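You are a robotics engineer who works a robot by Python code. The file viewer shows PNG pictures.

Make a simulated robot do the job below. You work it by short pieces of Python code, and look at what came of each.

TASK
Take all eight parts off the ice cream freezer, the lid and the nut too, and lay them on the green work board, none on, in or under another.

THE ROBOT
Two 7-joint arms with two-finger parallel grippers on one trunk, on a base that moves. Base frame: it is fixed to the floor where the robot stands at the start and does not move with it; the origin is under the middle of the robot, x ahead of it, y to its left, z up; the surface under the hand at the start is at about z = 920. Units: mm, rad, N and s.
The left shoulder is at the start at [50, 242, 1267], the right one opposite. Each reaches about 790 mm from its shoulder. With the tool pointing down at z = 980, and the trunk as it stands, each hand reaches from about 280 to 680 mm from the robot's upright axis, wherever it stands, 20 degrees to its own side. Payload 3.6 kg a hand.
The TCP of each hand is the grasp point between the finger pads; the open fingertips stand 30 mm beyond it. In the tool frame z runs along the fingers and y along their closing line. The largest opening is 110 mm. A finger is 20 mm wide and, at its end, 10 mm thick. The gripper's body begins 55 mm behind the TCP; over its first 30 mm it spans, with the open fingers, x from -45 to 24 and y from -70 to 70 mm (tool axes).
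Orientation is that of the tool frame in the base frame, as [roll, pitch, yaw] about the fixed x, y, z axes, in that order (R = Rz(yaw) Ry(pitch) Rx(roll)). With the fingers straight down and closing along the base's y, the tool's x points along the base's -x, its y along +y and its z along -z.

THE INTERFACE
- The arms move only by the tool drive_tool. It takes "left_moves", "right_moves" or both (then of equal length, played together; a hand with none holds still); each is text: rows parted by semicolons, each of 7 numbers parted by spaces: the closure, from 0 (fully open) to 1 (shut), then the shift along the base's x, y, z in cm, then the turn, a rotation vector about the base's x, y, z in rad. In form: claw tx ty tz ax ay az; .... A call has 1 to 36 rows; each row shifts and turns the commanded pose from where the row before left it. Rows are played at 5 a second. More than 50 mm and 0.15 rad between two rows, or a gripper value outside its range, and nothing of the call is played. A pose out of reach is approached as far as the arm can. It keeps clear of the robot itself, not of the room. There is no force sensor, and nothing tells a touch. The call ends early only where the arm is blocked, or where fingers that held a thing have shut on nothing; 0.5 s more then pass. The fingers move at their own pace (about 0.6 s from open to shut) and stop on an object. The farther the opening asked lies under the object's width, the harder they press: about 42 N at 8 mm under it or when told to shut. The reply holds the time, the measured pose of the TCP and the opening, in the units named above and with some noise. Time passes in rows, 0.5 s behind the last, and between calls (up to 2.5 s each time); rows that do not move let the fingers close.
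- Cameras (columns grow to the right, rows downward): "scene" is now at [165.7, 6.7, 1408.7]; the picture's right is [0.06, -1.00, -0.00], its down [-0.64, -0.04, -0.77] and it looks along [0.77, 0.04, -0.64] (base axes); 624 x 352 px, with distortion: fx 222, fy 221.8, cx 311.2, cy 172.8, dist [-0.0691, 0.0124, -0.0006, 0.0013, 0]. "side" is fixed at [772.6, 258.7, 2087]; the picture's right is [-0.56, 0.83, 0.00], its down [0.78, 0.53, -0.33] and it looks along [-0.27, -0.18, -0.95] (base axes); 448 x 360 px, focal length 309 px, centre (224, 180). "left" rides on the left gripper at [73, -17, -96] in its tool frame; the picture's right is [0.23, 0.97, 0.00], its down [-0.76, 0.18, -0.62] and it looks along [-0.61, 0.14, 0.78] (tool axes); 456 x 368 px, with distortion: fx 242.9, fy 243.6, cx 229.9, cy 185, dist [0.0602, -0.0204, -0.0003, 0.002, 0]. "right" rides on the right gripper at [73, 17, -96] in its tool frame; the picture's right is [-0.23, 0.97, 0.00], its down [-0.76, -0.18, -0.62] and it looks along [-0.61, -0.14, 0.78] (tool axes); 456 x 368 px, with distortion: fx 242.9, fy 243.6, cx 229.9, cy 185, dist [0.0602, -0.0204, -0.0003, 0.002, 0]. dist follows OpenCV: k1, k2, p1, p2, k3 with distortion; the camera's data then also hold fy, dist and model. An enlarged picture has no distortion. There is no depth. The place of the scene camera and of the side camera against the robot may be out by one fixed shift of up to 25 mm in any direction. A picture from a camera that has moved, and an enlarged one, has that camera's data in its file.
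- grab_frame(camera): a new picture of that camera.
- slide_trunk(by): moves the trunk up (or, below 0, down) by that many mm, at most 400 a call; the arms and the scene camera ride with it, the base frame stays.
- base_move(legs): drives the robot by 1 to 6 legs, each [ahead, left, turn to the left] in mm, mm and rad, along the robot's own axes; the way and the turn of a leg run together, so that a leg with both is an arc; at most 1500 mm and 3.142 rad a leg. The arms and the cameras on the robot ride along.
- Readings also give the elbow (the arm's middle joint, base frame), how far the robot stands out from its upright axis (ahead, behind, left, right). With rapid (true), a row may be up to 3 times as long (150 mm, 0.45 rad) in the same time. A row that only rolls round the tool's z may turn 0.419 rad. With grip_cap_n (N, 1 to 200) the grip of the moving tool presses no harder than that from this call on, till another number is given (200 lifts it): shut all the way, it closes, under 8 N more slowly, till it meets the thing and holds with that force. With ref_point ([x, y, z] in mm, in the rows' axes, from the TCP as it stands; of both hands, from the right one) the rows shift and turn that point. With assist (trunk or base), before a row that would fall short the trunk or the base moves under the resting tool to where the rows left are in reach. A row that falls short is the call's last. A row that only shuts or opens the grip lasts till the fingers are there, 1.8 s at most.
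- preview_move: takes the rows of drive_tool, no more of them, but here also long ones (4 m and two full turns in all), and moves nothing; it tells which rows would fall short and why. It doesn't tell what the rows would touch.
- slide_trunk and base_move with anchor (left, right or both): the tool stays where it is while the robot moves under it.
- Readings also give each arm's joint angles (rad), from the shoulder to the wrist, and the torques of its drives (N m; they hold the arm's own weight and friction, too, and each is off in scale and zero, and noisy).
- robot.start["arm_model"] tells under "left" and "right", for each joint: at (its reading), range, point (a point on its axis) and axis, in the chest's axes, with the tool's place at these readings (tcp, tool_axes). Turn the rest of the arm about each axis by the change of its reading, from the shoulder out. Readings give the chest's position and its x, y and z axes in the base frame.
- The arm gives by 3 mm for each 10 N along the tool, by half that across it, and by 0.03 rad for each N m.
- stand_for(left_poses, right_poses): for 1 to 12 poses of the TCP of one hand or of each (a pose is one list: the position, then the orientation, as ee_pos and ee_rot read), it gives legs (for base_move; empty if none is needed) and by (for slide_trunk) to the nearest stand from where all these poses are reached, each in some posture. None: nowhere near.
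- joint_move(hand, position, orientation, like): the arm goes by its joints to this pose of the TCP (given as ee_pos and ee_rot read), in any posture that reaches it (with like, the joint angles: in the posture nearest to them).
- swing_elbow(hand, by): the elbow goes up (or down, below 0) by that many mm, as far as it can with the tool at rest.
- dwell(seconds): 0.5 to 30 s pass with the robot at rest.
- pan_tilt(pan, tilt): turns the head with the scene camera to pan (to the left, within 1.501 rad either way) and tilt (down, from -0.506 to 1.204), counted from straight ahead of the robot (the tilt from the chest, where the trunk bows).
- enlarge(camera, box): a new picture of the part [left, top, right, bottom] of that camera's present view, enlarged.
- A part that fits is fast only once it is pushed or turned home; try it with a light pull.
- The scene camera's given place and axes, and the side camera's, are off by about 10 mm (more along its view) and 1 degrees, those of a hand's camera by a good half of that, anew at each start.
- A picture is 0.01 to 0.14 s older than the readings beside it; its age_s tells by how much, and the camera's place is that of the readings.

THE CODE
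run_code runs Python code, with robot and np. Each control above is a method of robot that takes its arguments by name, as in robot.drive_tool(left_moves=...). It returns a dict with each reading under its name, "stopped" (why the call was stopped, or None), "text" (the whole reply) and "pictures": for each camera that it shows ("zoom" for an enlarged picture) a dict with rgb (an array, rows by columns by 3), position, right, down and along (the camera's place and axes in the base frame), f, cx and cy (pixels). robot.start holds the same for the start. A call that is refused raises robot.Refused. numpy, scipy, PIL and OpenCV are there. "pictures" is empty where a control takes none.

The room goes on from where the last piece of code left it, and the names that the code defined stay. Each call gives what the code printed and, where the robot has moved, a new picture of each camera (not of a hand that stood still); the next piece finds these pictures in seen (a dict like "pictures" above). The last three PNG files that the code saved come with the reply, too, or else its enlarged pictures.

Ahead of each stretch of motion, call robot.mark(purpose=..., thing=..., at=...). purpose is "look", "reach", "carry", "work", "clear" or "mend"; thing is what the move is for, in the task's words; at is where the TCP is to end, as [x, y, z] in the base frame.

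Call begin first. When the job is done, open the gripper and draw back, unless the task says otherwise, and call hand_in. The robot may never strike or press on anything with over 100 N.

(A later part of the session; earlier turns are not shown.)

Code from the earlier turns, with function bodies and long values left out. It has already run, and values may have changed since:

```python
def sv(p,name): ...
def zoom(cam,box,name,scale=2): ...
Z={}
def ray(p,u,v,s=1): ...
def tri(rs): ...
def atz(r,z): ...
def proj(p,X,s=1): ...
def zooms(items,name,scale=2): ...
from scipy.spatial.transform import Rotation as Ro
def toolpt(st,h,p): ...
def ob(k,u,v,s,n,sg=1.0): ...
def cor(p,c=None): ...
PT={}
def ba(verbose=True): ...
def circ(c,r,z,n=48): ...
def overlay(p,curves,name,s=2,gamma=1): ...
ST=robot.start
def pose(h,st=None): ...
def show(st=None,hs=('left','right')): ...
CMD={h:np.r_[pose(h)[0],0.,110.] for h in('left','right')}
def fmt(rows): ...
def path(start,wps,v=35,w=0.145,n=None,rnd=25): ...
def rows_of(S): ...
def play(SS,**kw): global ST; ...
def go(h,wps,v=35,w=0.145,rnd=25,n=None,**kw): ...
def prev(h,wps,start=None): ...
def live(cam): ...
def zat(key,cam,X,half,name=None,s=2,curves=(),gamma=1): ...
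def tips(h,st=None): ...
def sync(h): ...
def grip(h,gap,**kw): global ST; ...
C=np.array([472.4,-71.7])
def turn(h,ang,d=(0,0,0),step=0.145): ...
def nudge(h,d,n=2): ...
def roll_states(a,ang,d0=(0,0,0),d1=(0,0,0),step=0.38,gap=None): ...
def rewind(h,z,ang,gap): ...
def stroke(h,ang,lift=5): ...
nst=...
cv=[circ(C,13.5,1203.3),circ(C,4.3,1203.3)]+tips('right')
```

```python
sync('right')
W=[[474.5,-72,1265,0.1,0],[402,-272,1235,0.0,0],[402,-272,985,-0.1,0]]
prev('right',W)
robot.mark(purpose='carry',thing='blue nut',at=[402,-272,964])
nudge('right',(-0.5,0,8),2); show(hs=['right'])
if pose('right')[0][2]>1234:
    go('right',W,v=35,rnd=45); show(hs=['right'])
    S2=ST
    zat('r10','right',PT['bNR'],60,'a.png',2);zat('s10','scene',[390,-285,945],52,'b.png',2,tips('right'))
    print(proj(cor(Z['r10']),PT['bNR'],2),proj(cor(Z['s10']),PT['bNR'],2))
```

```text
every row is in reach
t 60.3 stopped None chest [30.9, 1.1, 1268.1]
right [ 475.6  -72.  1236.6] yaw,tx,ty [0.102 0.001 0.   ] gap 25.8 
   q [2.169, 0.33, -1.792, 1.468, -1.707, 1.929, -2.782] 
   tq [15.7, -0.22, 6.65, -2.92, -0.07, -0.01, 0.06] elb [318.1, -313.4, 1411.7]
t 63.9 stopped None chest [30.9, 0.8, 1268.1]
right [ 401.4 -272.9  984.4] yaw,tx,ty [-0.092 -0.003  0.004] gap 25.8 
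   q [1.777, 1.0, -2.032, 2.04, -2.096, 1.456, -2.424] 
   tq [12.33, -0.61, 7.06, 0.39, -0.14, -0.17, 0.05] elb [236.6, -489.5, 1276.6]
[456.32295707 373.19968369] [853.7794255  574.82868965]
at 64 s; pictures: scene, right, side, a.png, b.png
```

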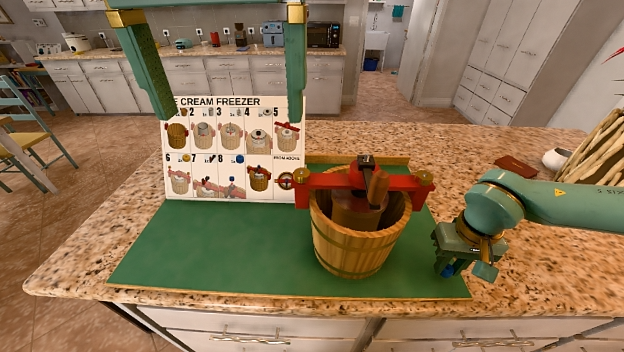

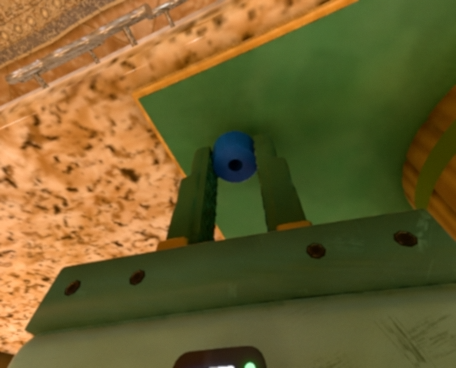

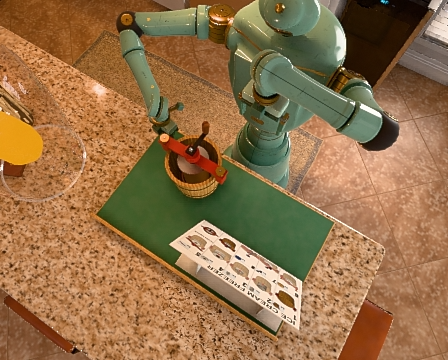

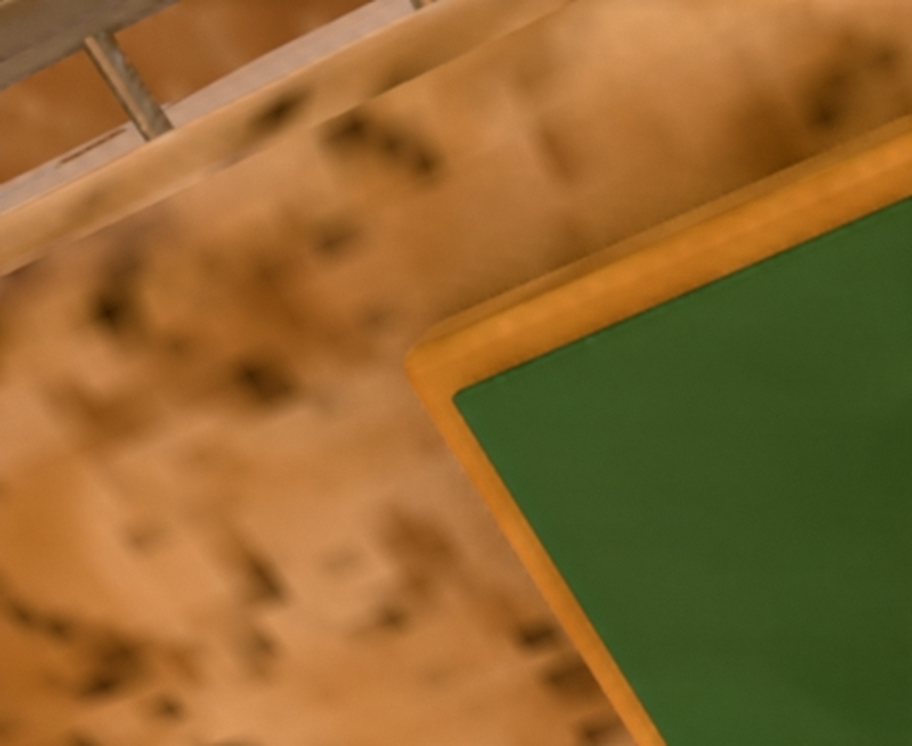

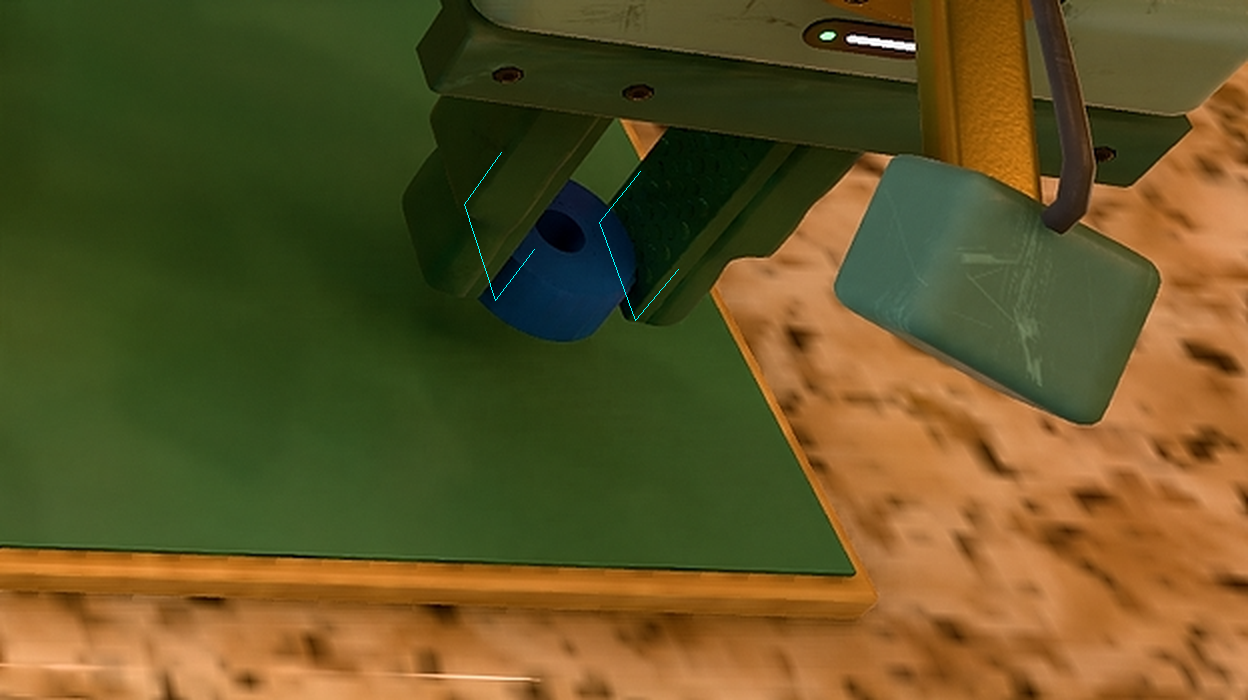

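```python
ob('r10',453,397,2,'bNR');ob('s10',855,574,2,'bNR')
g=S2['right_finger_gap']/2
ob('s10',624,318,2,toolpt(S2,'right',(10,-g,30)),2);ob('s10',477,298,2,toolpt(S2,'right',(10,g,30)),3)
ba()
```

```text
scene [ 0.7  9.5 -8. ] [ 0.0215  0.001  -0.0059]
side [  9.5 -14.3  -0.2] [ 0.007  -0.0069  0.0022]
right [-1.9 -1.2 -9.4] [-0.0042 -0.0054  0.0171]
left [ 4.5 -3.4 12.5] [-0.0024 -0.0089  0.0046]
bFR [ 807.9 -301.4  941.4] [5.3 2.1 4.7]
bNL [330.  464.1 935.7] [1.3 2.  2. ]
bNR [ 356.9 -320.6  930.9] [0.6 1.2 2.4]
blue [ 472.3  -71.9 1203.9] [0.3 0.3 0.5]
fFL [ 486.9   59.7 1141.2] [0.7 0.5 0.9]
fFR [ 494.6 -202.5 1141.5] [0.8 0.5 1.2]
fNL [ 450.    58.5 1142.8] [0.4 0.5 0.7]
fNR [ 459.6 -203.6 1141.2] [0.7 0.5 1. ]
handle [ 386.7  -74.9 1233.3] [0.3 0.2 0.4]
nutL [ 468.3   40.4 1156.9] [0.3 0.4 0.6]
nutR [ 476.3 -184.3 1155.7] [0.7 0.4 0.9]
sheetLR [600.4  51.4 939.3] [1.2 0.8 2.3]
sheetUR [ 748.9   56.3 1198. ] [1.1 1.  1.4]
studL [ 468.5   40.4 1158.6] [0.4 0.3 0.6]
studR [ 476.5 -184.3 1157.4] [0.7 0.4 0.9]
rms 0.9503290059224573
  res right (670, 322, 2, array([ 374.67249852, -244.87631015, 1279.7474694 ])) [1.1 1.8]
  res right (216, 144, 2, array([ 354.60748053, -134.88820176, 1279.85266114])) [-2.4  1.2]
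  res right (219, 362, 2, array([ 374.60743702, -134.87634871, 1279.81266116])) [-2.7  2. ]
  res left (201, 330, 2, array([ 346.22253357,  144.86342355, 1323.25776861])) [-1.1  2.4]
  res right (587, 416, 2.5, 'handle') [2.9 1.1]
  res left (745, 372, 2.5, 'fNL') [-2.7 -0.1]
  res right (275, 231, 1.25, 'bNR') [-2.6  0.6]
  res right (255, 510, 2.5, array([ 496.36314035,  -84.49555046, 1213.84882176])) [-0.1 -3.2]
  res right (892, 362, 2.5, array([ 445.53996014,  -80.25635448, 1214.03204524])) [-1.7 -2.6]
  res scene (624, 318, 2, array([ 390.13294084, -284.92757428,  954.48677826])) [2.3 2.1]
  res scene (477, 298, 2, array([ 392.49234418, -259.2358514 ,  954.39408874])) [2.7 1.4]
at 64 s; pictures: none, as the robot has not moved
```

```python
sync('right')
go('right',[[402,-272,964.5,-0.1,0]],v=12); show(hs=['right'])
zat('t','scene',[390,-285,945],52,'b.png',2,[],.6)
```

```text
t 64.9 stopped None chest [30.4, 1.0, 1268.2]
right [ 403.6 -271.9  967.1] yaw,tx,ty [-0.092 -0.002  0.002] gap 25.8 
   q [1.731, 0.983, -2.037, 2.012, -2.114, 1.414, -2.405] 
   tq [11.5, -0.72, 6.17, 0.44, -0.21, -0.24, 0.1] elb [246.0, -487.8, 1269.0]
at 65 s; pictures: scene, right, side, b.png
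```

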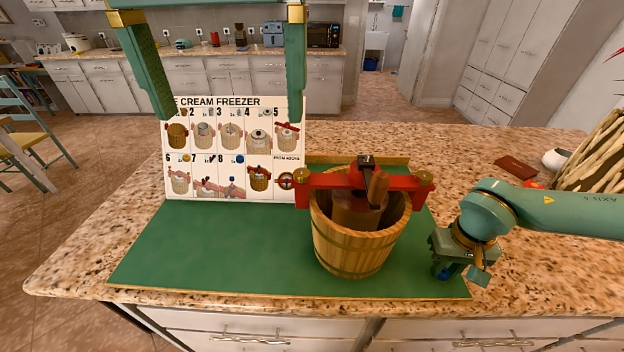

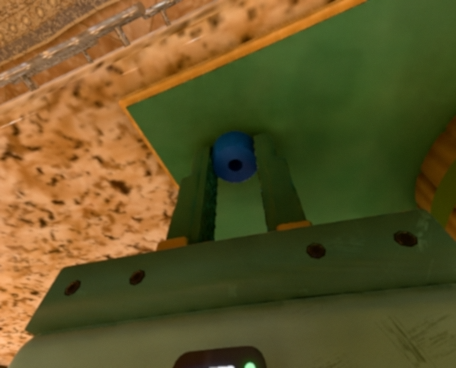

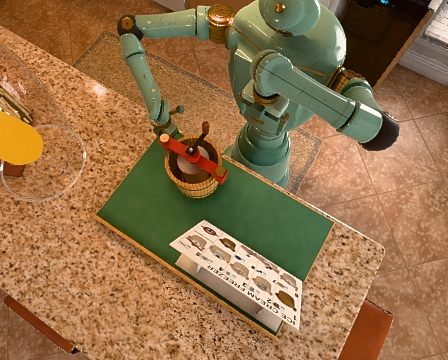

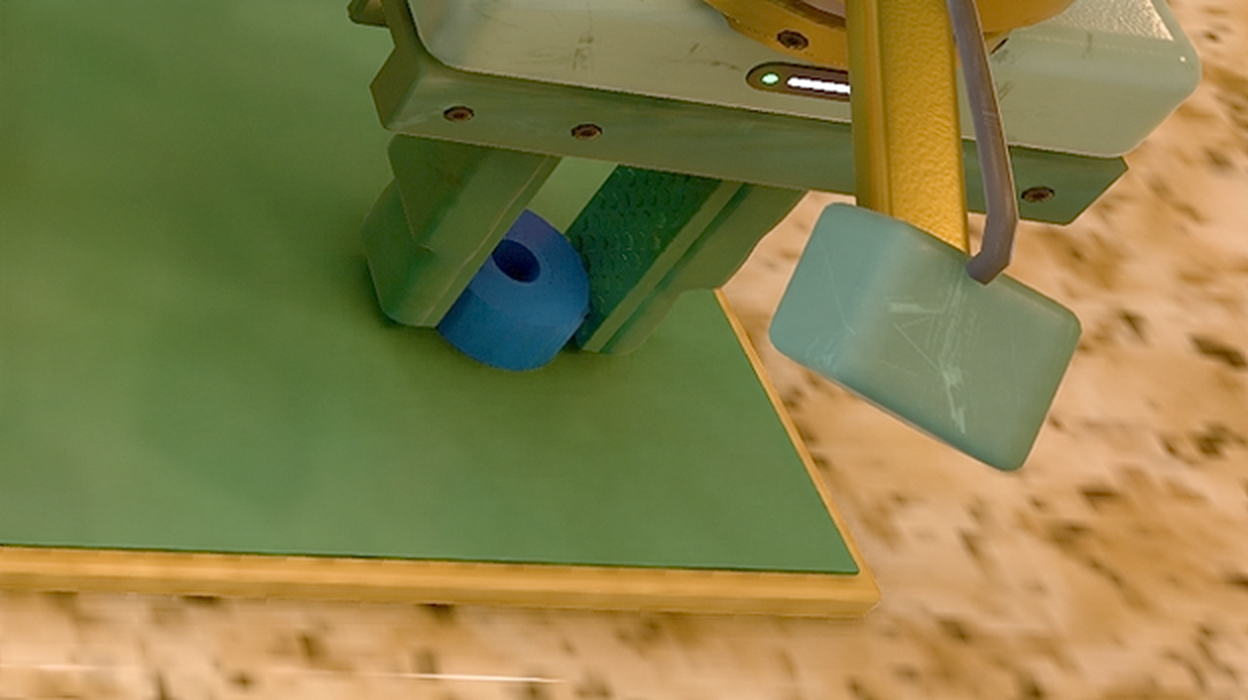

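```python
nudge('right',(0,0,-3),1); show(hs=['right'])
zat('s11','scene',[440,-72,1195],52,'a.png',2,[],.6);zat('d11','side',[440,-72,1195],38,'b.png',2.5,[],.6)
```

```text
t 65.6 stopped None chest [29.8, -1.0, 1267.9]
right [ 403.5 -271.8  967. ] yaw,tx,ty [-0.099 -0.001  0.   ] gap 25.8 
   q [1.728, 0.984, -2.033, 2.012, -2.115, 1.41, -2.398] 
   tq [9.45, -1.44, 5.51, -0.2, -0.36, -0.54, 0.14] elb [246.0, -487.8, 1269.0]
at 66 s; pictures: scene, side, a.png, b.png
```

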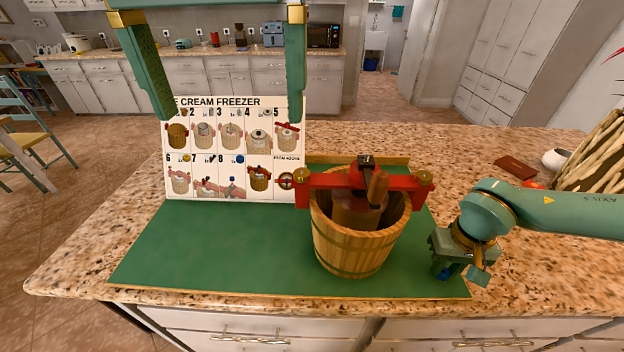

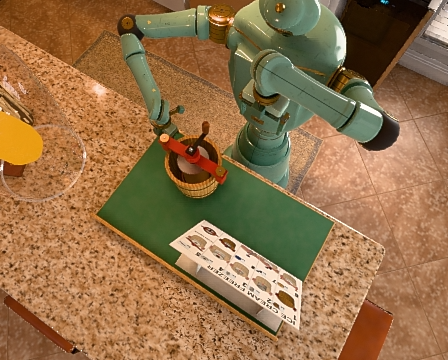

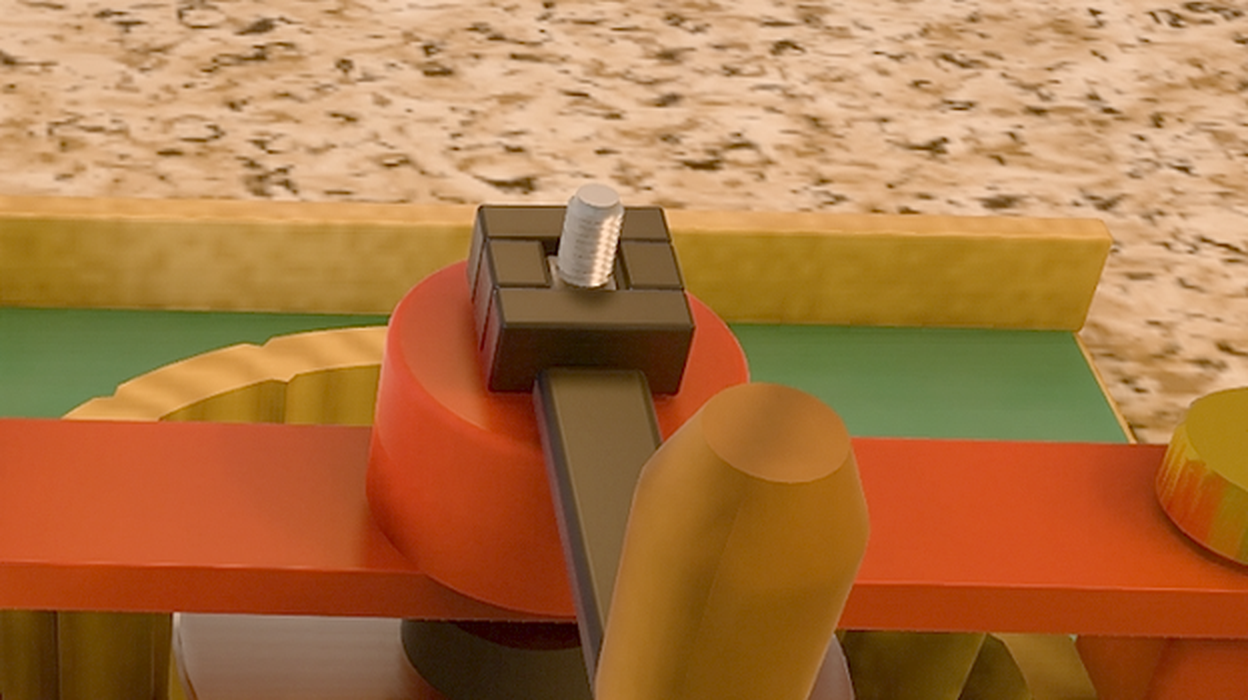

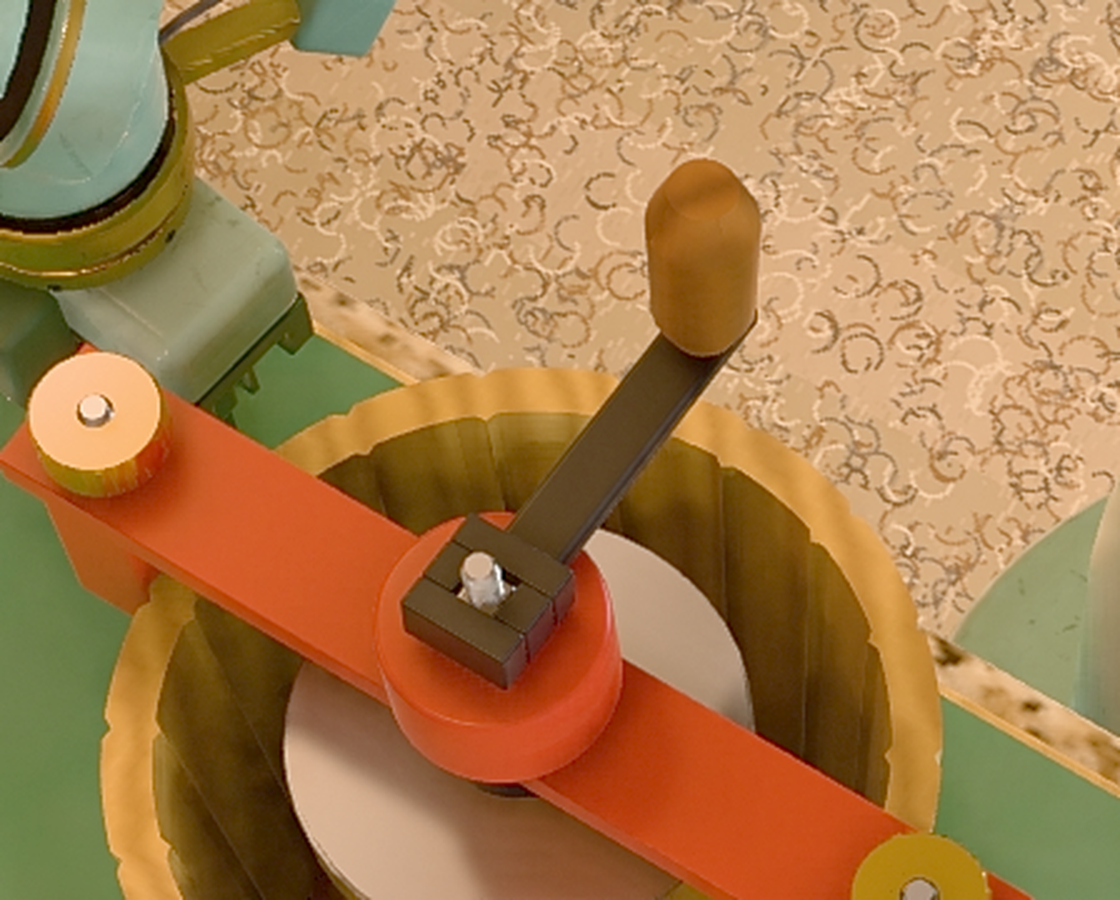

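```python
def t2(*a): return tri([ray(cor(Z[k]),u,v,s) for k,u,v,s in a])
H=[t2(('s11',*a,2),('d11',*b,2.5)) for a,b in[((479,206),(502,660)),((665,208),(402,600)),((503,325),(573,571)),((694,328),(472,513)),((776,432),(703,188)),((597,194),(477,566))]]
for h in H: print(h)
hc=np.mean([h[0] for h in H[:4]],0); print(hc)
robot.mark(purpose='clear',thing='blue nut',at=[402,-272,1010])
a=CMD['right'].copy(); b=a.copy(); b[2]+=2.5; c=b.copy(); c[4]=46
e=c.copy(); e[2]+=8
S=path(e,[[402,-272,1245,-0.05,46],[473.5,-72.3,1262,0.03,46],[473.5,-72.3,1236,0.03,46]],rnd=45)
robot.mark(purpose='clear',thing='blue nut',at=[402,-272,967])
play({'right':np.array([a,b,c,c])})
robot.mark(purpose='reach',thing='crank',at=[473.5,-72.3,1205])
sync('right')
go('right',[[402,-272,1250,-0.05,46],[473.5,-150,1252,0.0,46],[473.5,-72.3,1252,0.03,46],[473.5,-72.3,1232,0.03,46]],rnd=45); show(hs=['right'])
cv=[[H[i][0] for i in(0,1,3,2,0)]]+tips('right')
zat('t','right',[473,-72,1190],75,'a.png',2,cv,.6);zat('t','scene',[473,-72,1195],52,'b.png',2,cv,.6)
```

```text
(array([ 484.7,  -57.9, 1189.1]), [0.3, 0.3])
(array([ 485.5,  -85. , 1189.3]), [0.3, 0.3])
(array([ 458.1,  -58.8, 1186.5]), [0.1, 0.1])
(array([ 459.2,  -85.6, 1186.5]), [0.0, 0.0])
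(array([ 382.6,  -74.4, 1227.9]), [0.1, 0.1])
(array([ 473. ,  -72. , 1199.5]), [0.2, 0.2])
[ 471.875  -71.825 1187.85 ]
t 70.4 stopped None chest [31.2, 0.4, 1268.6]
right [ 471.4  -71.8 1232. ] yaw,tx,ty [0.032 0.003 0.004] gap 45.6 
   q [2.143, 0.337, -1.766, 1.492, -1.737, 1.932, -2.686] 
   tq [15.58, 0.85, 6.81, -2.82, -0.09, -0.2, 0.04] elb [319.5, -315.8, 1404.2]
at 70 s; pictures: scene, right, side, a.png, b.png
```

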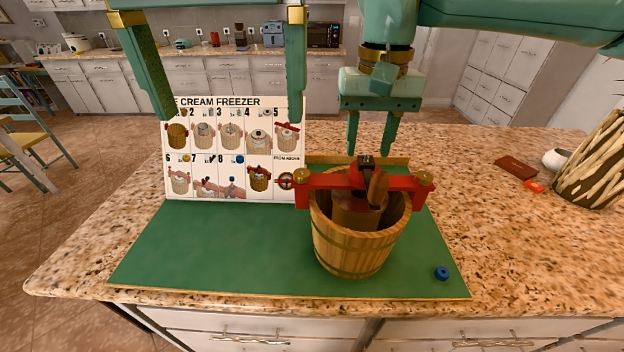

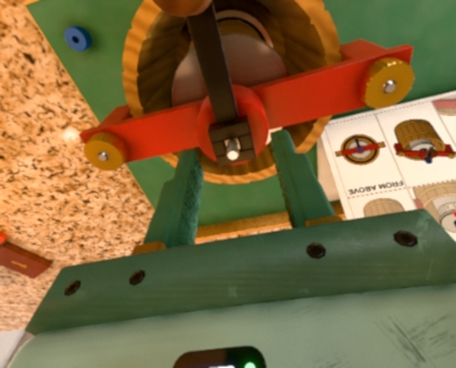

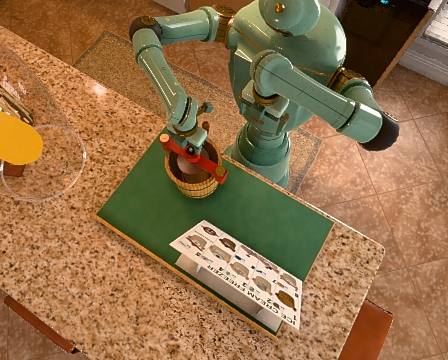

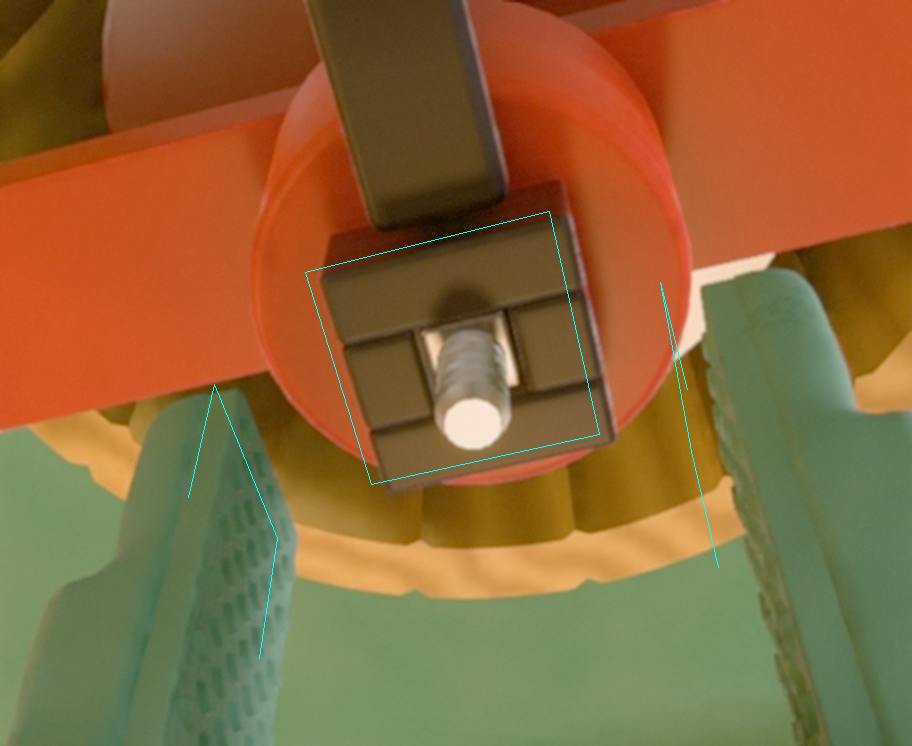

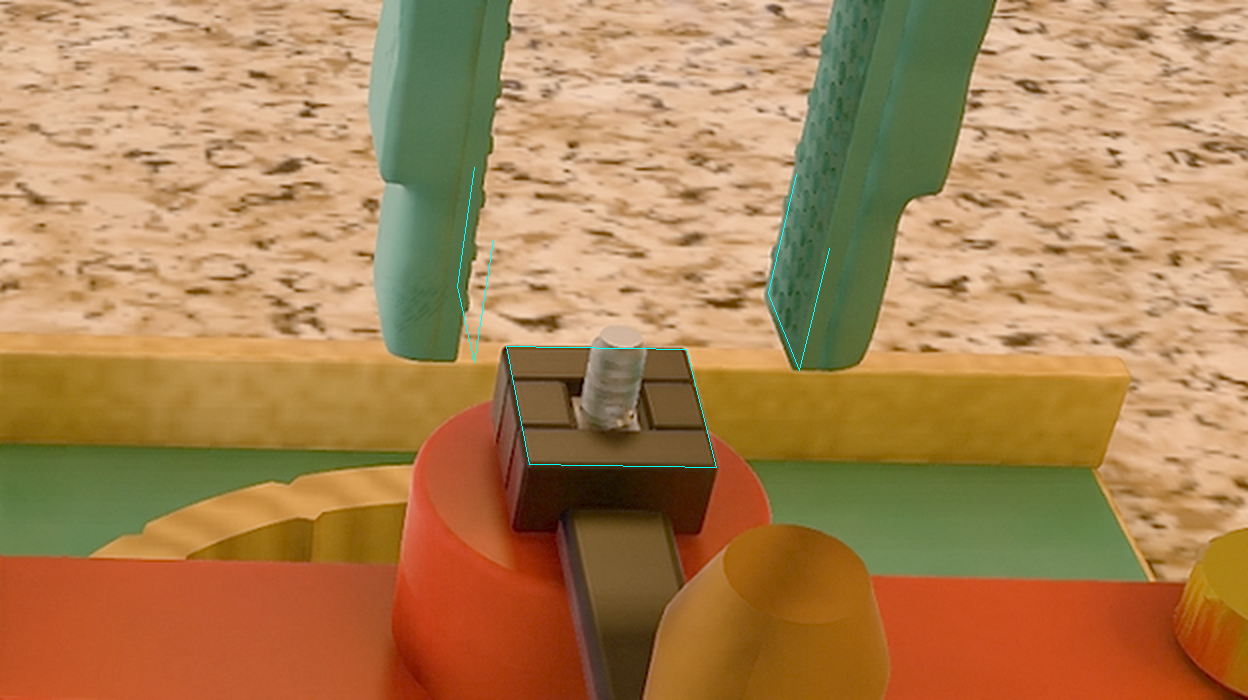

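```python
def full(x):
    x=np.array(x,float); return np.r_[x,np.zeros(7-len(x))]
for h in CMD: CMD[h]=full(CMD[h])
def Rof(s): return Ro.from_rotvec([s[5],s[6],0])*Ro.from_rotvec([0,0,s[3]])
def path(start,wps,v=35,w=0.145,n=None,rnd=25):
    P=[full(start)]+[full(x) for x in wps]
    pts=[P[0]]
    for i in range(1,len(P)-1):
        a,b,c=P[i-1],P[i],P[i+1]; la=np.linalg.norm((b-a)[:3])+1e-6; lc=np.linalg.norm((c-b)[:3])+1e-6
        rr=rnd[i-1] if hasattr(rnd,'__len__') else rnd
        p0=b+(a-b)*min(.5,rr/la); p2=b+(c-b)*min(.5,rr/lc)
        for t in np.linspace(0,1,9): pts.append((1-t)**2*p0+2*t*(1-t)*b+t*t*p2)
    pts.append(P[-1]); pts=np.array(pts); d=np.diff(pts,axis=0)
    cost=np.maximum(np.linalg.norm(d[:,:3],axis=1)/v,np.linalg.norm(d[:,[3,5,6]],axis=1)/w)+1e-6; s=np.r_[0,np.cumsum(cost)]
    def prof(n):
        k=np.arange(n); return np.minimum(1,np.minimum((k+1)/2.5,(n-k)/3.0))
    if n is None:
        n=1
        while prof(n).sum()<s[-1]: n+=1
    u=np.r_[0,np.cumsum(prof(n))]; u=u/u[-1]*s[-1]
    return np.array([np.interp(u,s,pts[:,j]) for j in range(7)]).T
def rows_of(S):
    out=[]
    for a,b in zip(S[:-1],S[1:]):
        rv=(Rof(b)*Rof(a).inv()).as_rotvec()
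        out.append([float(np.clip(1-b[4]/110,0,1)),*((b-a)[:3]/10),*rv])
    return out
def prev(h,wps,start=None):
    S=np.array([CMD[h] if start is None else full(start)]+[full(w) for w in wps],float)
    print(robot.preview_move(**{h+'_moves':fmt(rows_of(S))})['text'])
sync('right')
go('right',[[470.5,-71.8,1205.5,0.035,46,0,-0.09]],v=15); show(hs=['right'])
grip('right',0); show(hs=['right'])
robot.mark(purpose='work',thing='crank',at=[473.5,-72,1245])
p=CMD['right']
go('right',[[p[0]+2.8,p[1],p[2]+1.5,0.035,0,0,0],[p[0]+2.8,p[1],p[2]+9,0.035,0,0,0]],v=6,w=.06,rnd=2); show(hs=['right']); print(CMD['right'])
zat('t','scene',[473,-72,1195],52,'b.png',2,[],.6)
```

```text
t 71.5 stopped None chest [31.3, 0.2, 1268.6]
right [ 472.   -72.9 1204.3] yaw,tx,ty [ 0.037  0.002 -0.087] gap 45.6 
   q [2.103, 0.377, -1.763, 1.616, -1.81, 1.819, -2.555] 
   tq [15.65, -0.26, 7.51, -2.85, -0.16, -0.14, 0.04] elb [322.7, -329.2, 1395.4]
t 72.1 stopped None chest [31.0, 0.2, 1268.6]
right [ 471.8  -73.  1204.6] yaw,tx,ty [ 0.037  0.002 -0.085] gap 27.4 
   q [2.103, 0.377, -1.763, 1.613, -1.808, 1.82, -2.559] 
   tq [15.86, 0.13, 7.51, -3.19, -0.4, -0.5, 0.02] elb [322.7, -329.2, 1395.4]
t 73.3 stopped None chest [31.0, 0.5, 1268.6]
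right [ 474.1  -72.6 1213. ] yaw,tx,ty [0.036 0.001 0.002] gap 27.4 
   q [2.108, 0.344, -1.777, 1.51, -1.749, 1.892, -2.667] 
   tq [17.05, 0.39, 7.77, -3.32, -0.33, -0.3, 0.05] elb [326.7, -320.9, 1394.5]
[ 473.3    -71.8   1214.5      0.035    0.       0.       0.   ]
at 73 s; pictures: scene, right, side, b.png
```

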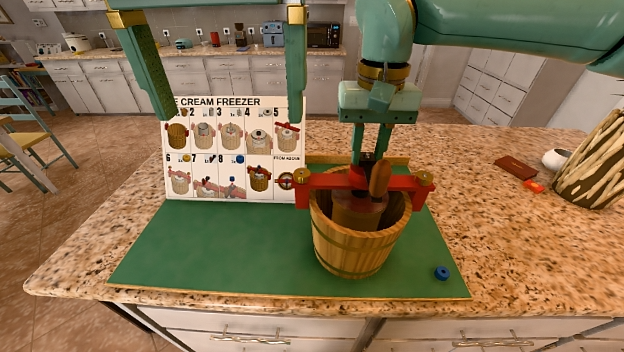

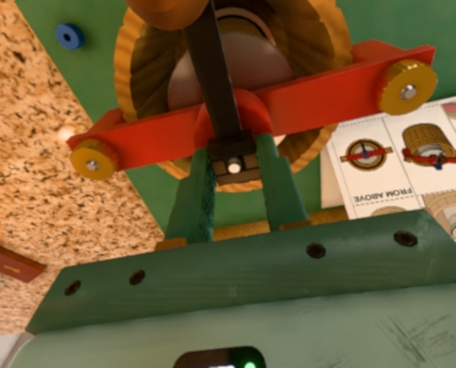

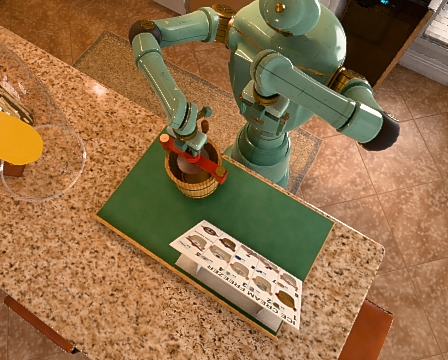

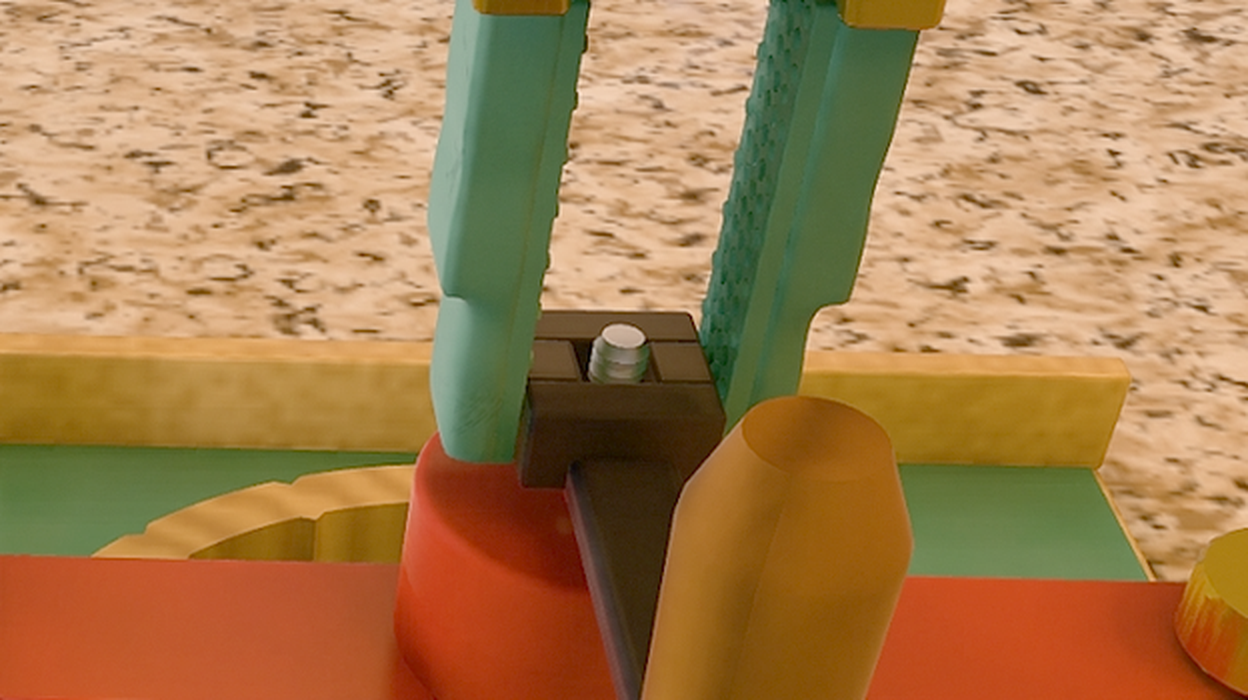

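```python
sync('right'); p=CMD['right']
W=[[p[0],p[1],1262,0.035,0],[615,-240,1245,0.0,0],[615,-240,978,0.0,0]]
prev('right',W+[[615,-240,960,0,0]])
def setdown(h,zexp,step=2.5,maxn=5):
    """go to the expected height, then on by small steps until the hand no longer follows"""
    sync(h); a=CMD[h].copy(); a[2]=zexp; go(h,[a],v=10); print(' down',pose(h)[0],ST[h+'_joint torques'])
    for i in range(maxn):
        z=pose(h)[0][2]
        if z-CMD[h][2]>2.6: break
        nudge(h,(0,0,-step),1); print(' step',pose(h)[0],ST[h+'_joint torques'])
    print(' cmd z',CMD[h][2])
def release(h,gap):
    a=CMD[h].copy(); b=a.copy(); b[2]+=np.clip(pose(h)[0][2]-a[2]-1,0,4); c=b.copy(); c[4]=gap
    play({h:np.array([a,b,c,c])}); sync(h)
if 'every row' in robot.preview_move(right_moves=fmt(rows_of(np.array([p]+[full(w) for w in W]))))['text']:
    robot.mark(purpose='carry',thing='crank',at=[615,-240,966])
    go('right',W,v=32,rnd=[22,50]); show(hs=['right'])
    setdown('right',964)
    zat('t','right',[580,-240,950],110,'a.png',2,[],.6);zat('t','scene',[580,-240,960],52,'b.png',2,[],.6)
```

```text
right hand would fall short: row 2, 3, 4 (row 2: joint 7 at its end (1 is at the shoulder); short by 132.0 mm and 0.017 rad; another posture of the arm reaches the last pose; with assist the robot looks for a place from which the rows are in reach)
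at 73 s; pictures: scene, side
```

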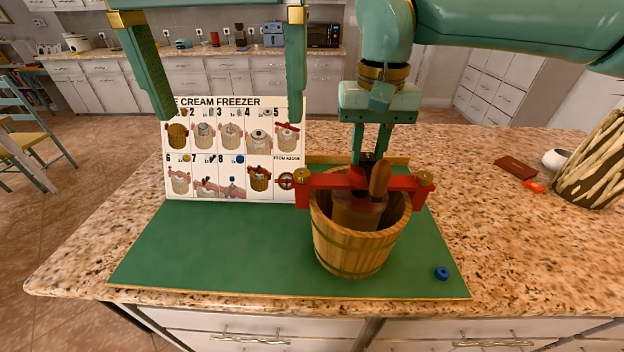

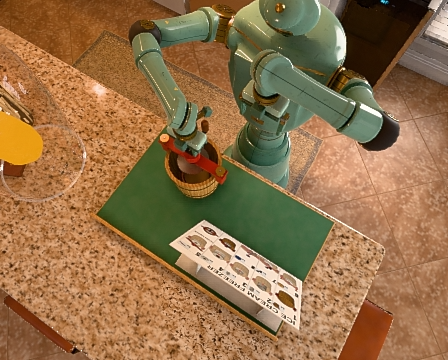

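```python
for tgt,yaw in (((610,-255),-1.54),((600,-255),-1.2),((600,-250),-0.8)):
    W=[[p[0],p[1],1255,0.035,0],[*tgt,1225,yaw*.7,0],[*tgt,978,yaw,0]]
    prev('right',W+[[*tgt,960,yaw,0]])
```

```text
every row is in reach
every row is in reach
every row is in reach
at 73 s; pictures: scene, side
```

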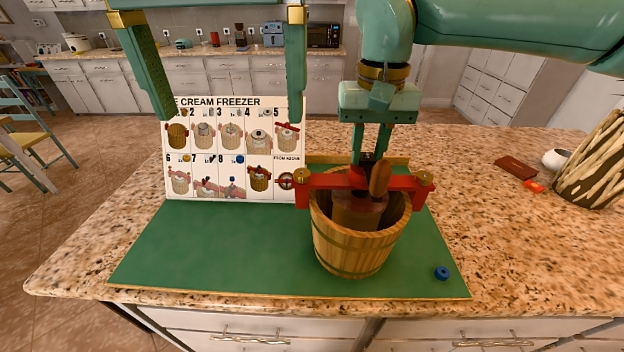

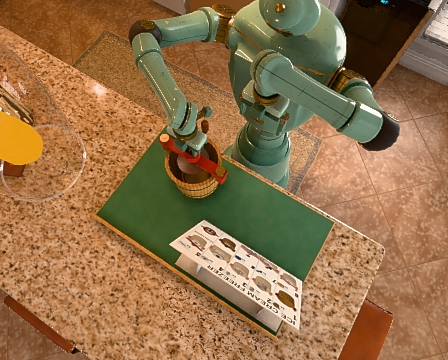

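```python
robot.mark(purpose='carry',thing='crank',at=[612,-258,966])
W=[[p[0],p[1],1260,0.035,0],[612,-258,1230,-1.15,0],[612,-258,980,-1.54,0]]
go('right',W,v=32,rnd=[20,50]); show(hs=['right'])
setdown('right',964)
zat('t','right',[612,-230,950],130,'a.png',2,[],.6);zat('t','scene',[612,-230,960],52,'b.png',2,[],.6)
```

```text
t 77.7 stopped None chest [31.4, 0.2, 1268.6]
right [ 612.1 -258.7  978.8] yaw,tx,ty [-1.54  -0.006 -0.001] gap 27.4 
   q [1.602, 0.424, -1.871, 0.86, -1.852, 1.546, -1.635] 
   tq [20.27, 0.13, 5.62, -1.28, -0.07, -0.21, 0.1] elb [344.6, -344.5, 1243.3]
 down [ 612.6 -259.   964.6] [20.48, -0.29, 5.7, -1.18, -0.04, -0.12, 0.07]
 step [ 612.5 -258.6  962.5] [19.46, -0.03, 5.46, -1.27, -0.07, -0.14, 0.09]
 step [ 612.3 -258.5  962.4] [17.41, -1.09, 5.12, -0.44, 0.25, -0.01, 0.06]
 cmd z 959.0
at 80 s; pictures: scene, right, side, a.png, b.png
```

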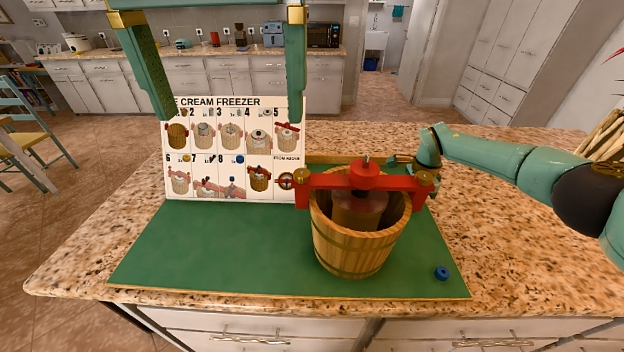

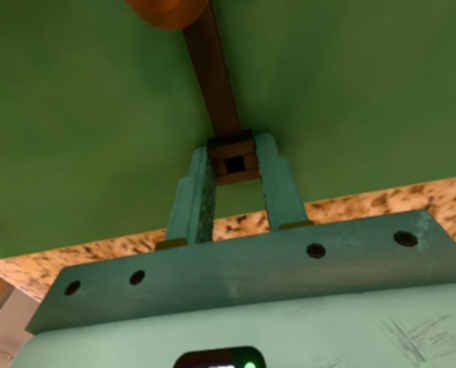

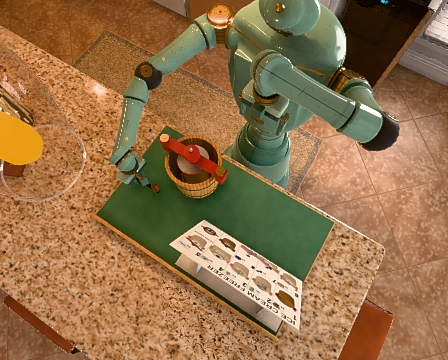

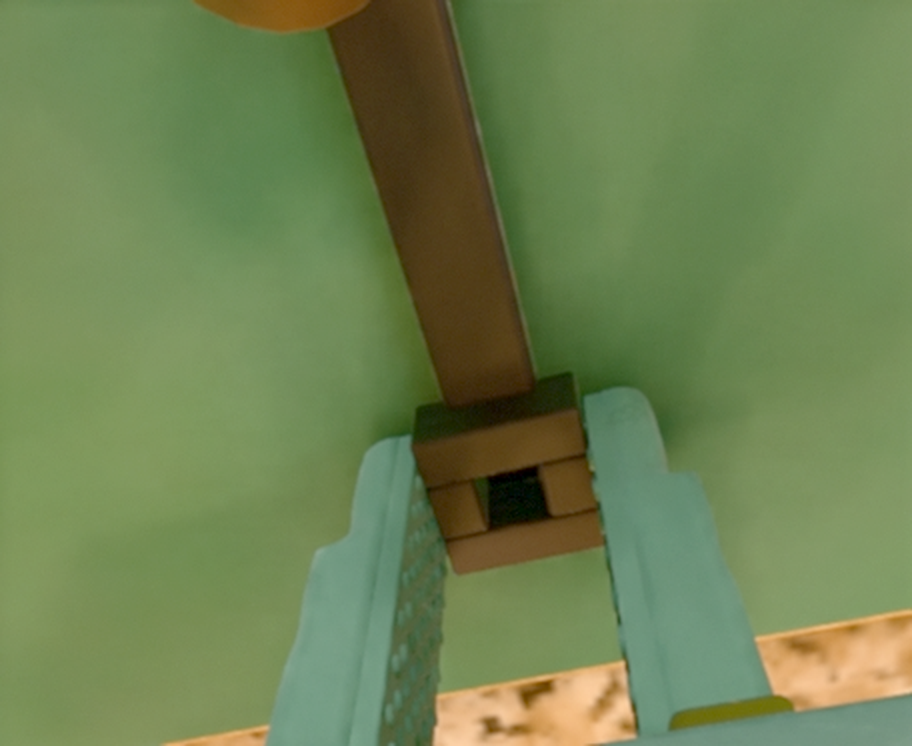

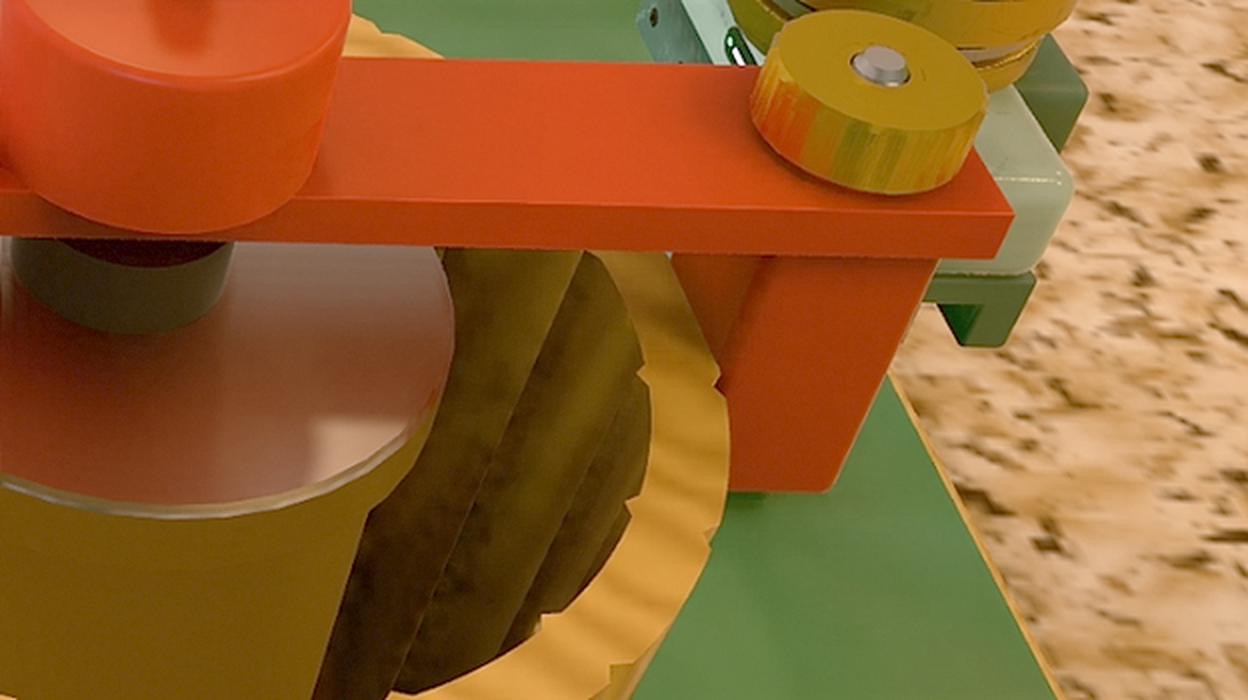

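```python
robot.mark(purpose='clear',thing='crank',at=[612,-258,963])
release('right',50); show()
NR=np.array([477.2,-184.6]); NL=np.array([469.2,40.2])
for y0,y1 in((-5.5,0),(-5.7,0.15),(-5.9,0.3)):
    prev('right',[[612,-258,1215,-1.9,50],[*NR,1215,-4.5,50],[*NR,1176,y0,50],[*NR,1176,y0/2,50],[*NR,1176,y1,50]])
for y0,y1 in((-0.1,5.3),(-0.25,5.5),(-0.4,5.7)):
    prev('left',[[*NL,1215,y0,50],[*NL,1176,y0,50],[*NL,1176,y1/2-.2,50],[*NL,1176,y1,50]])
```

```text
t 80.7 stopped None chest [31.3, 0.4, 1268.6]
left [ 336.2   90.8 1352.4] yaw,tx,ty [0.002 0.002 0.003] gap 110.0 
   q [2.335, 0.473, -1.463, 1.77, -1.714, 2.302, -2.559] 
   tq [12.68, -0.41, 4.34, -3.39, -0.12, -0.01, 0.08] elb [274.8, 357.2, 1451.0]
right [ 612.2 -258.2  962.5] yaw,tx,ty [-1.541  0.001 -0.003] gap 50.9 
   q [1.567, 0.41, -1.862, 0.827, -1.847, 1.513, -1.637] 
   tq [19.08, 0.02, 5.19, -1.56, -0.02, -0.11, 0.05] elb [345.3, -344.7, 1231.0]
every row is in reach
every row is in reach
every row is in reach
every row is in reach
every row is in reach
every row is in reach
at 81 s; pictures: scene, right, side
```

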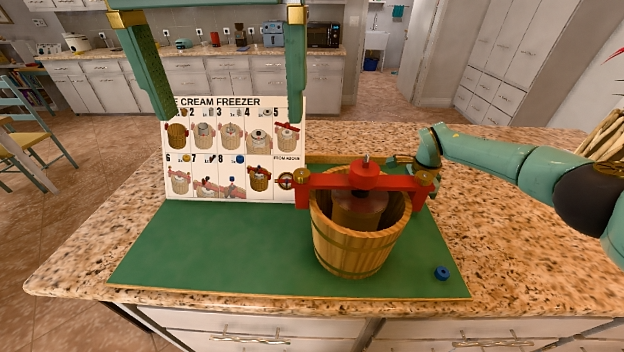

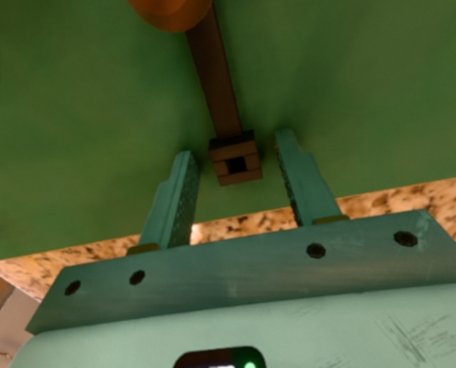

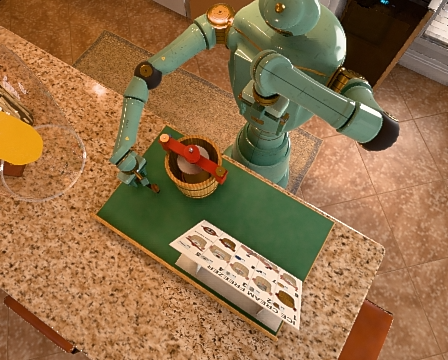

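```python
SR=path(CMD['right'],[[612,-258,1010,-1.54,50],[600,-250,1225,-3.2,50],[*NR,1222,-5.2,50],[*NR,1196,-5.7,50]],rnd=[15,50,15])
SL=path(CMD['left'],[[*NL,1250,-0.25,50],[*NL,1196,-0.25,50]],n=len(SR)-1,rnd=40)
print(len(SR))
print(robot.preview_move(right_moves=fmt(rows_of(SR)),left_moves=fmt(rows_of(SL)))['text'])
robot.mark(purpose='reach',thing='thumb nuts',at=[*NR,1175])
play({'right':SR,'left':SL}); show(); S3=ST
cv=[circ(PT[n],r,PT[n][2]) for n in('nutL','nutR') for r in(15.5,4.3)]+tips('right')+tips('left')
zat('r12','right',PT['nutR'],75,'a.png',2,cv,.7);zat('l12','left',PT['nutL'],75,'b.png',2,cv,.7);zat('s12','scene',[473,-80,1160],90,'c.png',2.5,cv,.7)
```

```text
33
every row is in reach
t 88.0 stopped None chest [31.4, 0.3, 1268.3]
left [ 469.    40.7 1195.9] yaw,tx,ty [-0.247 -0.001  0.   ] gap 51.6 
   q [2.002, 0.281, -1.667, 1.506, -1.873, 1.946, -2.808] 
   tq [17.43, 0.53, 5.78, -1.86, -0.06, 0.01, 0.1] elb [342.8, 302.9, 1367.3]
right [ 479.2 -184.8 1196.2] yaw,tx,ty [ 0.588 -0.001 -0.001] gap 50.9 
   q [1.81, 0.653, -1.403, 1.662, -2.26, 2.295, 2.752] 
   tq [15.59, -1.03, 7.78, -0.95, -0.06, -0.06, 0.07] elb [311.2, -410.4, 1311.3]
at 88 s; pictures: scene, right, left, side, a.png, b.png, c.png
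```

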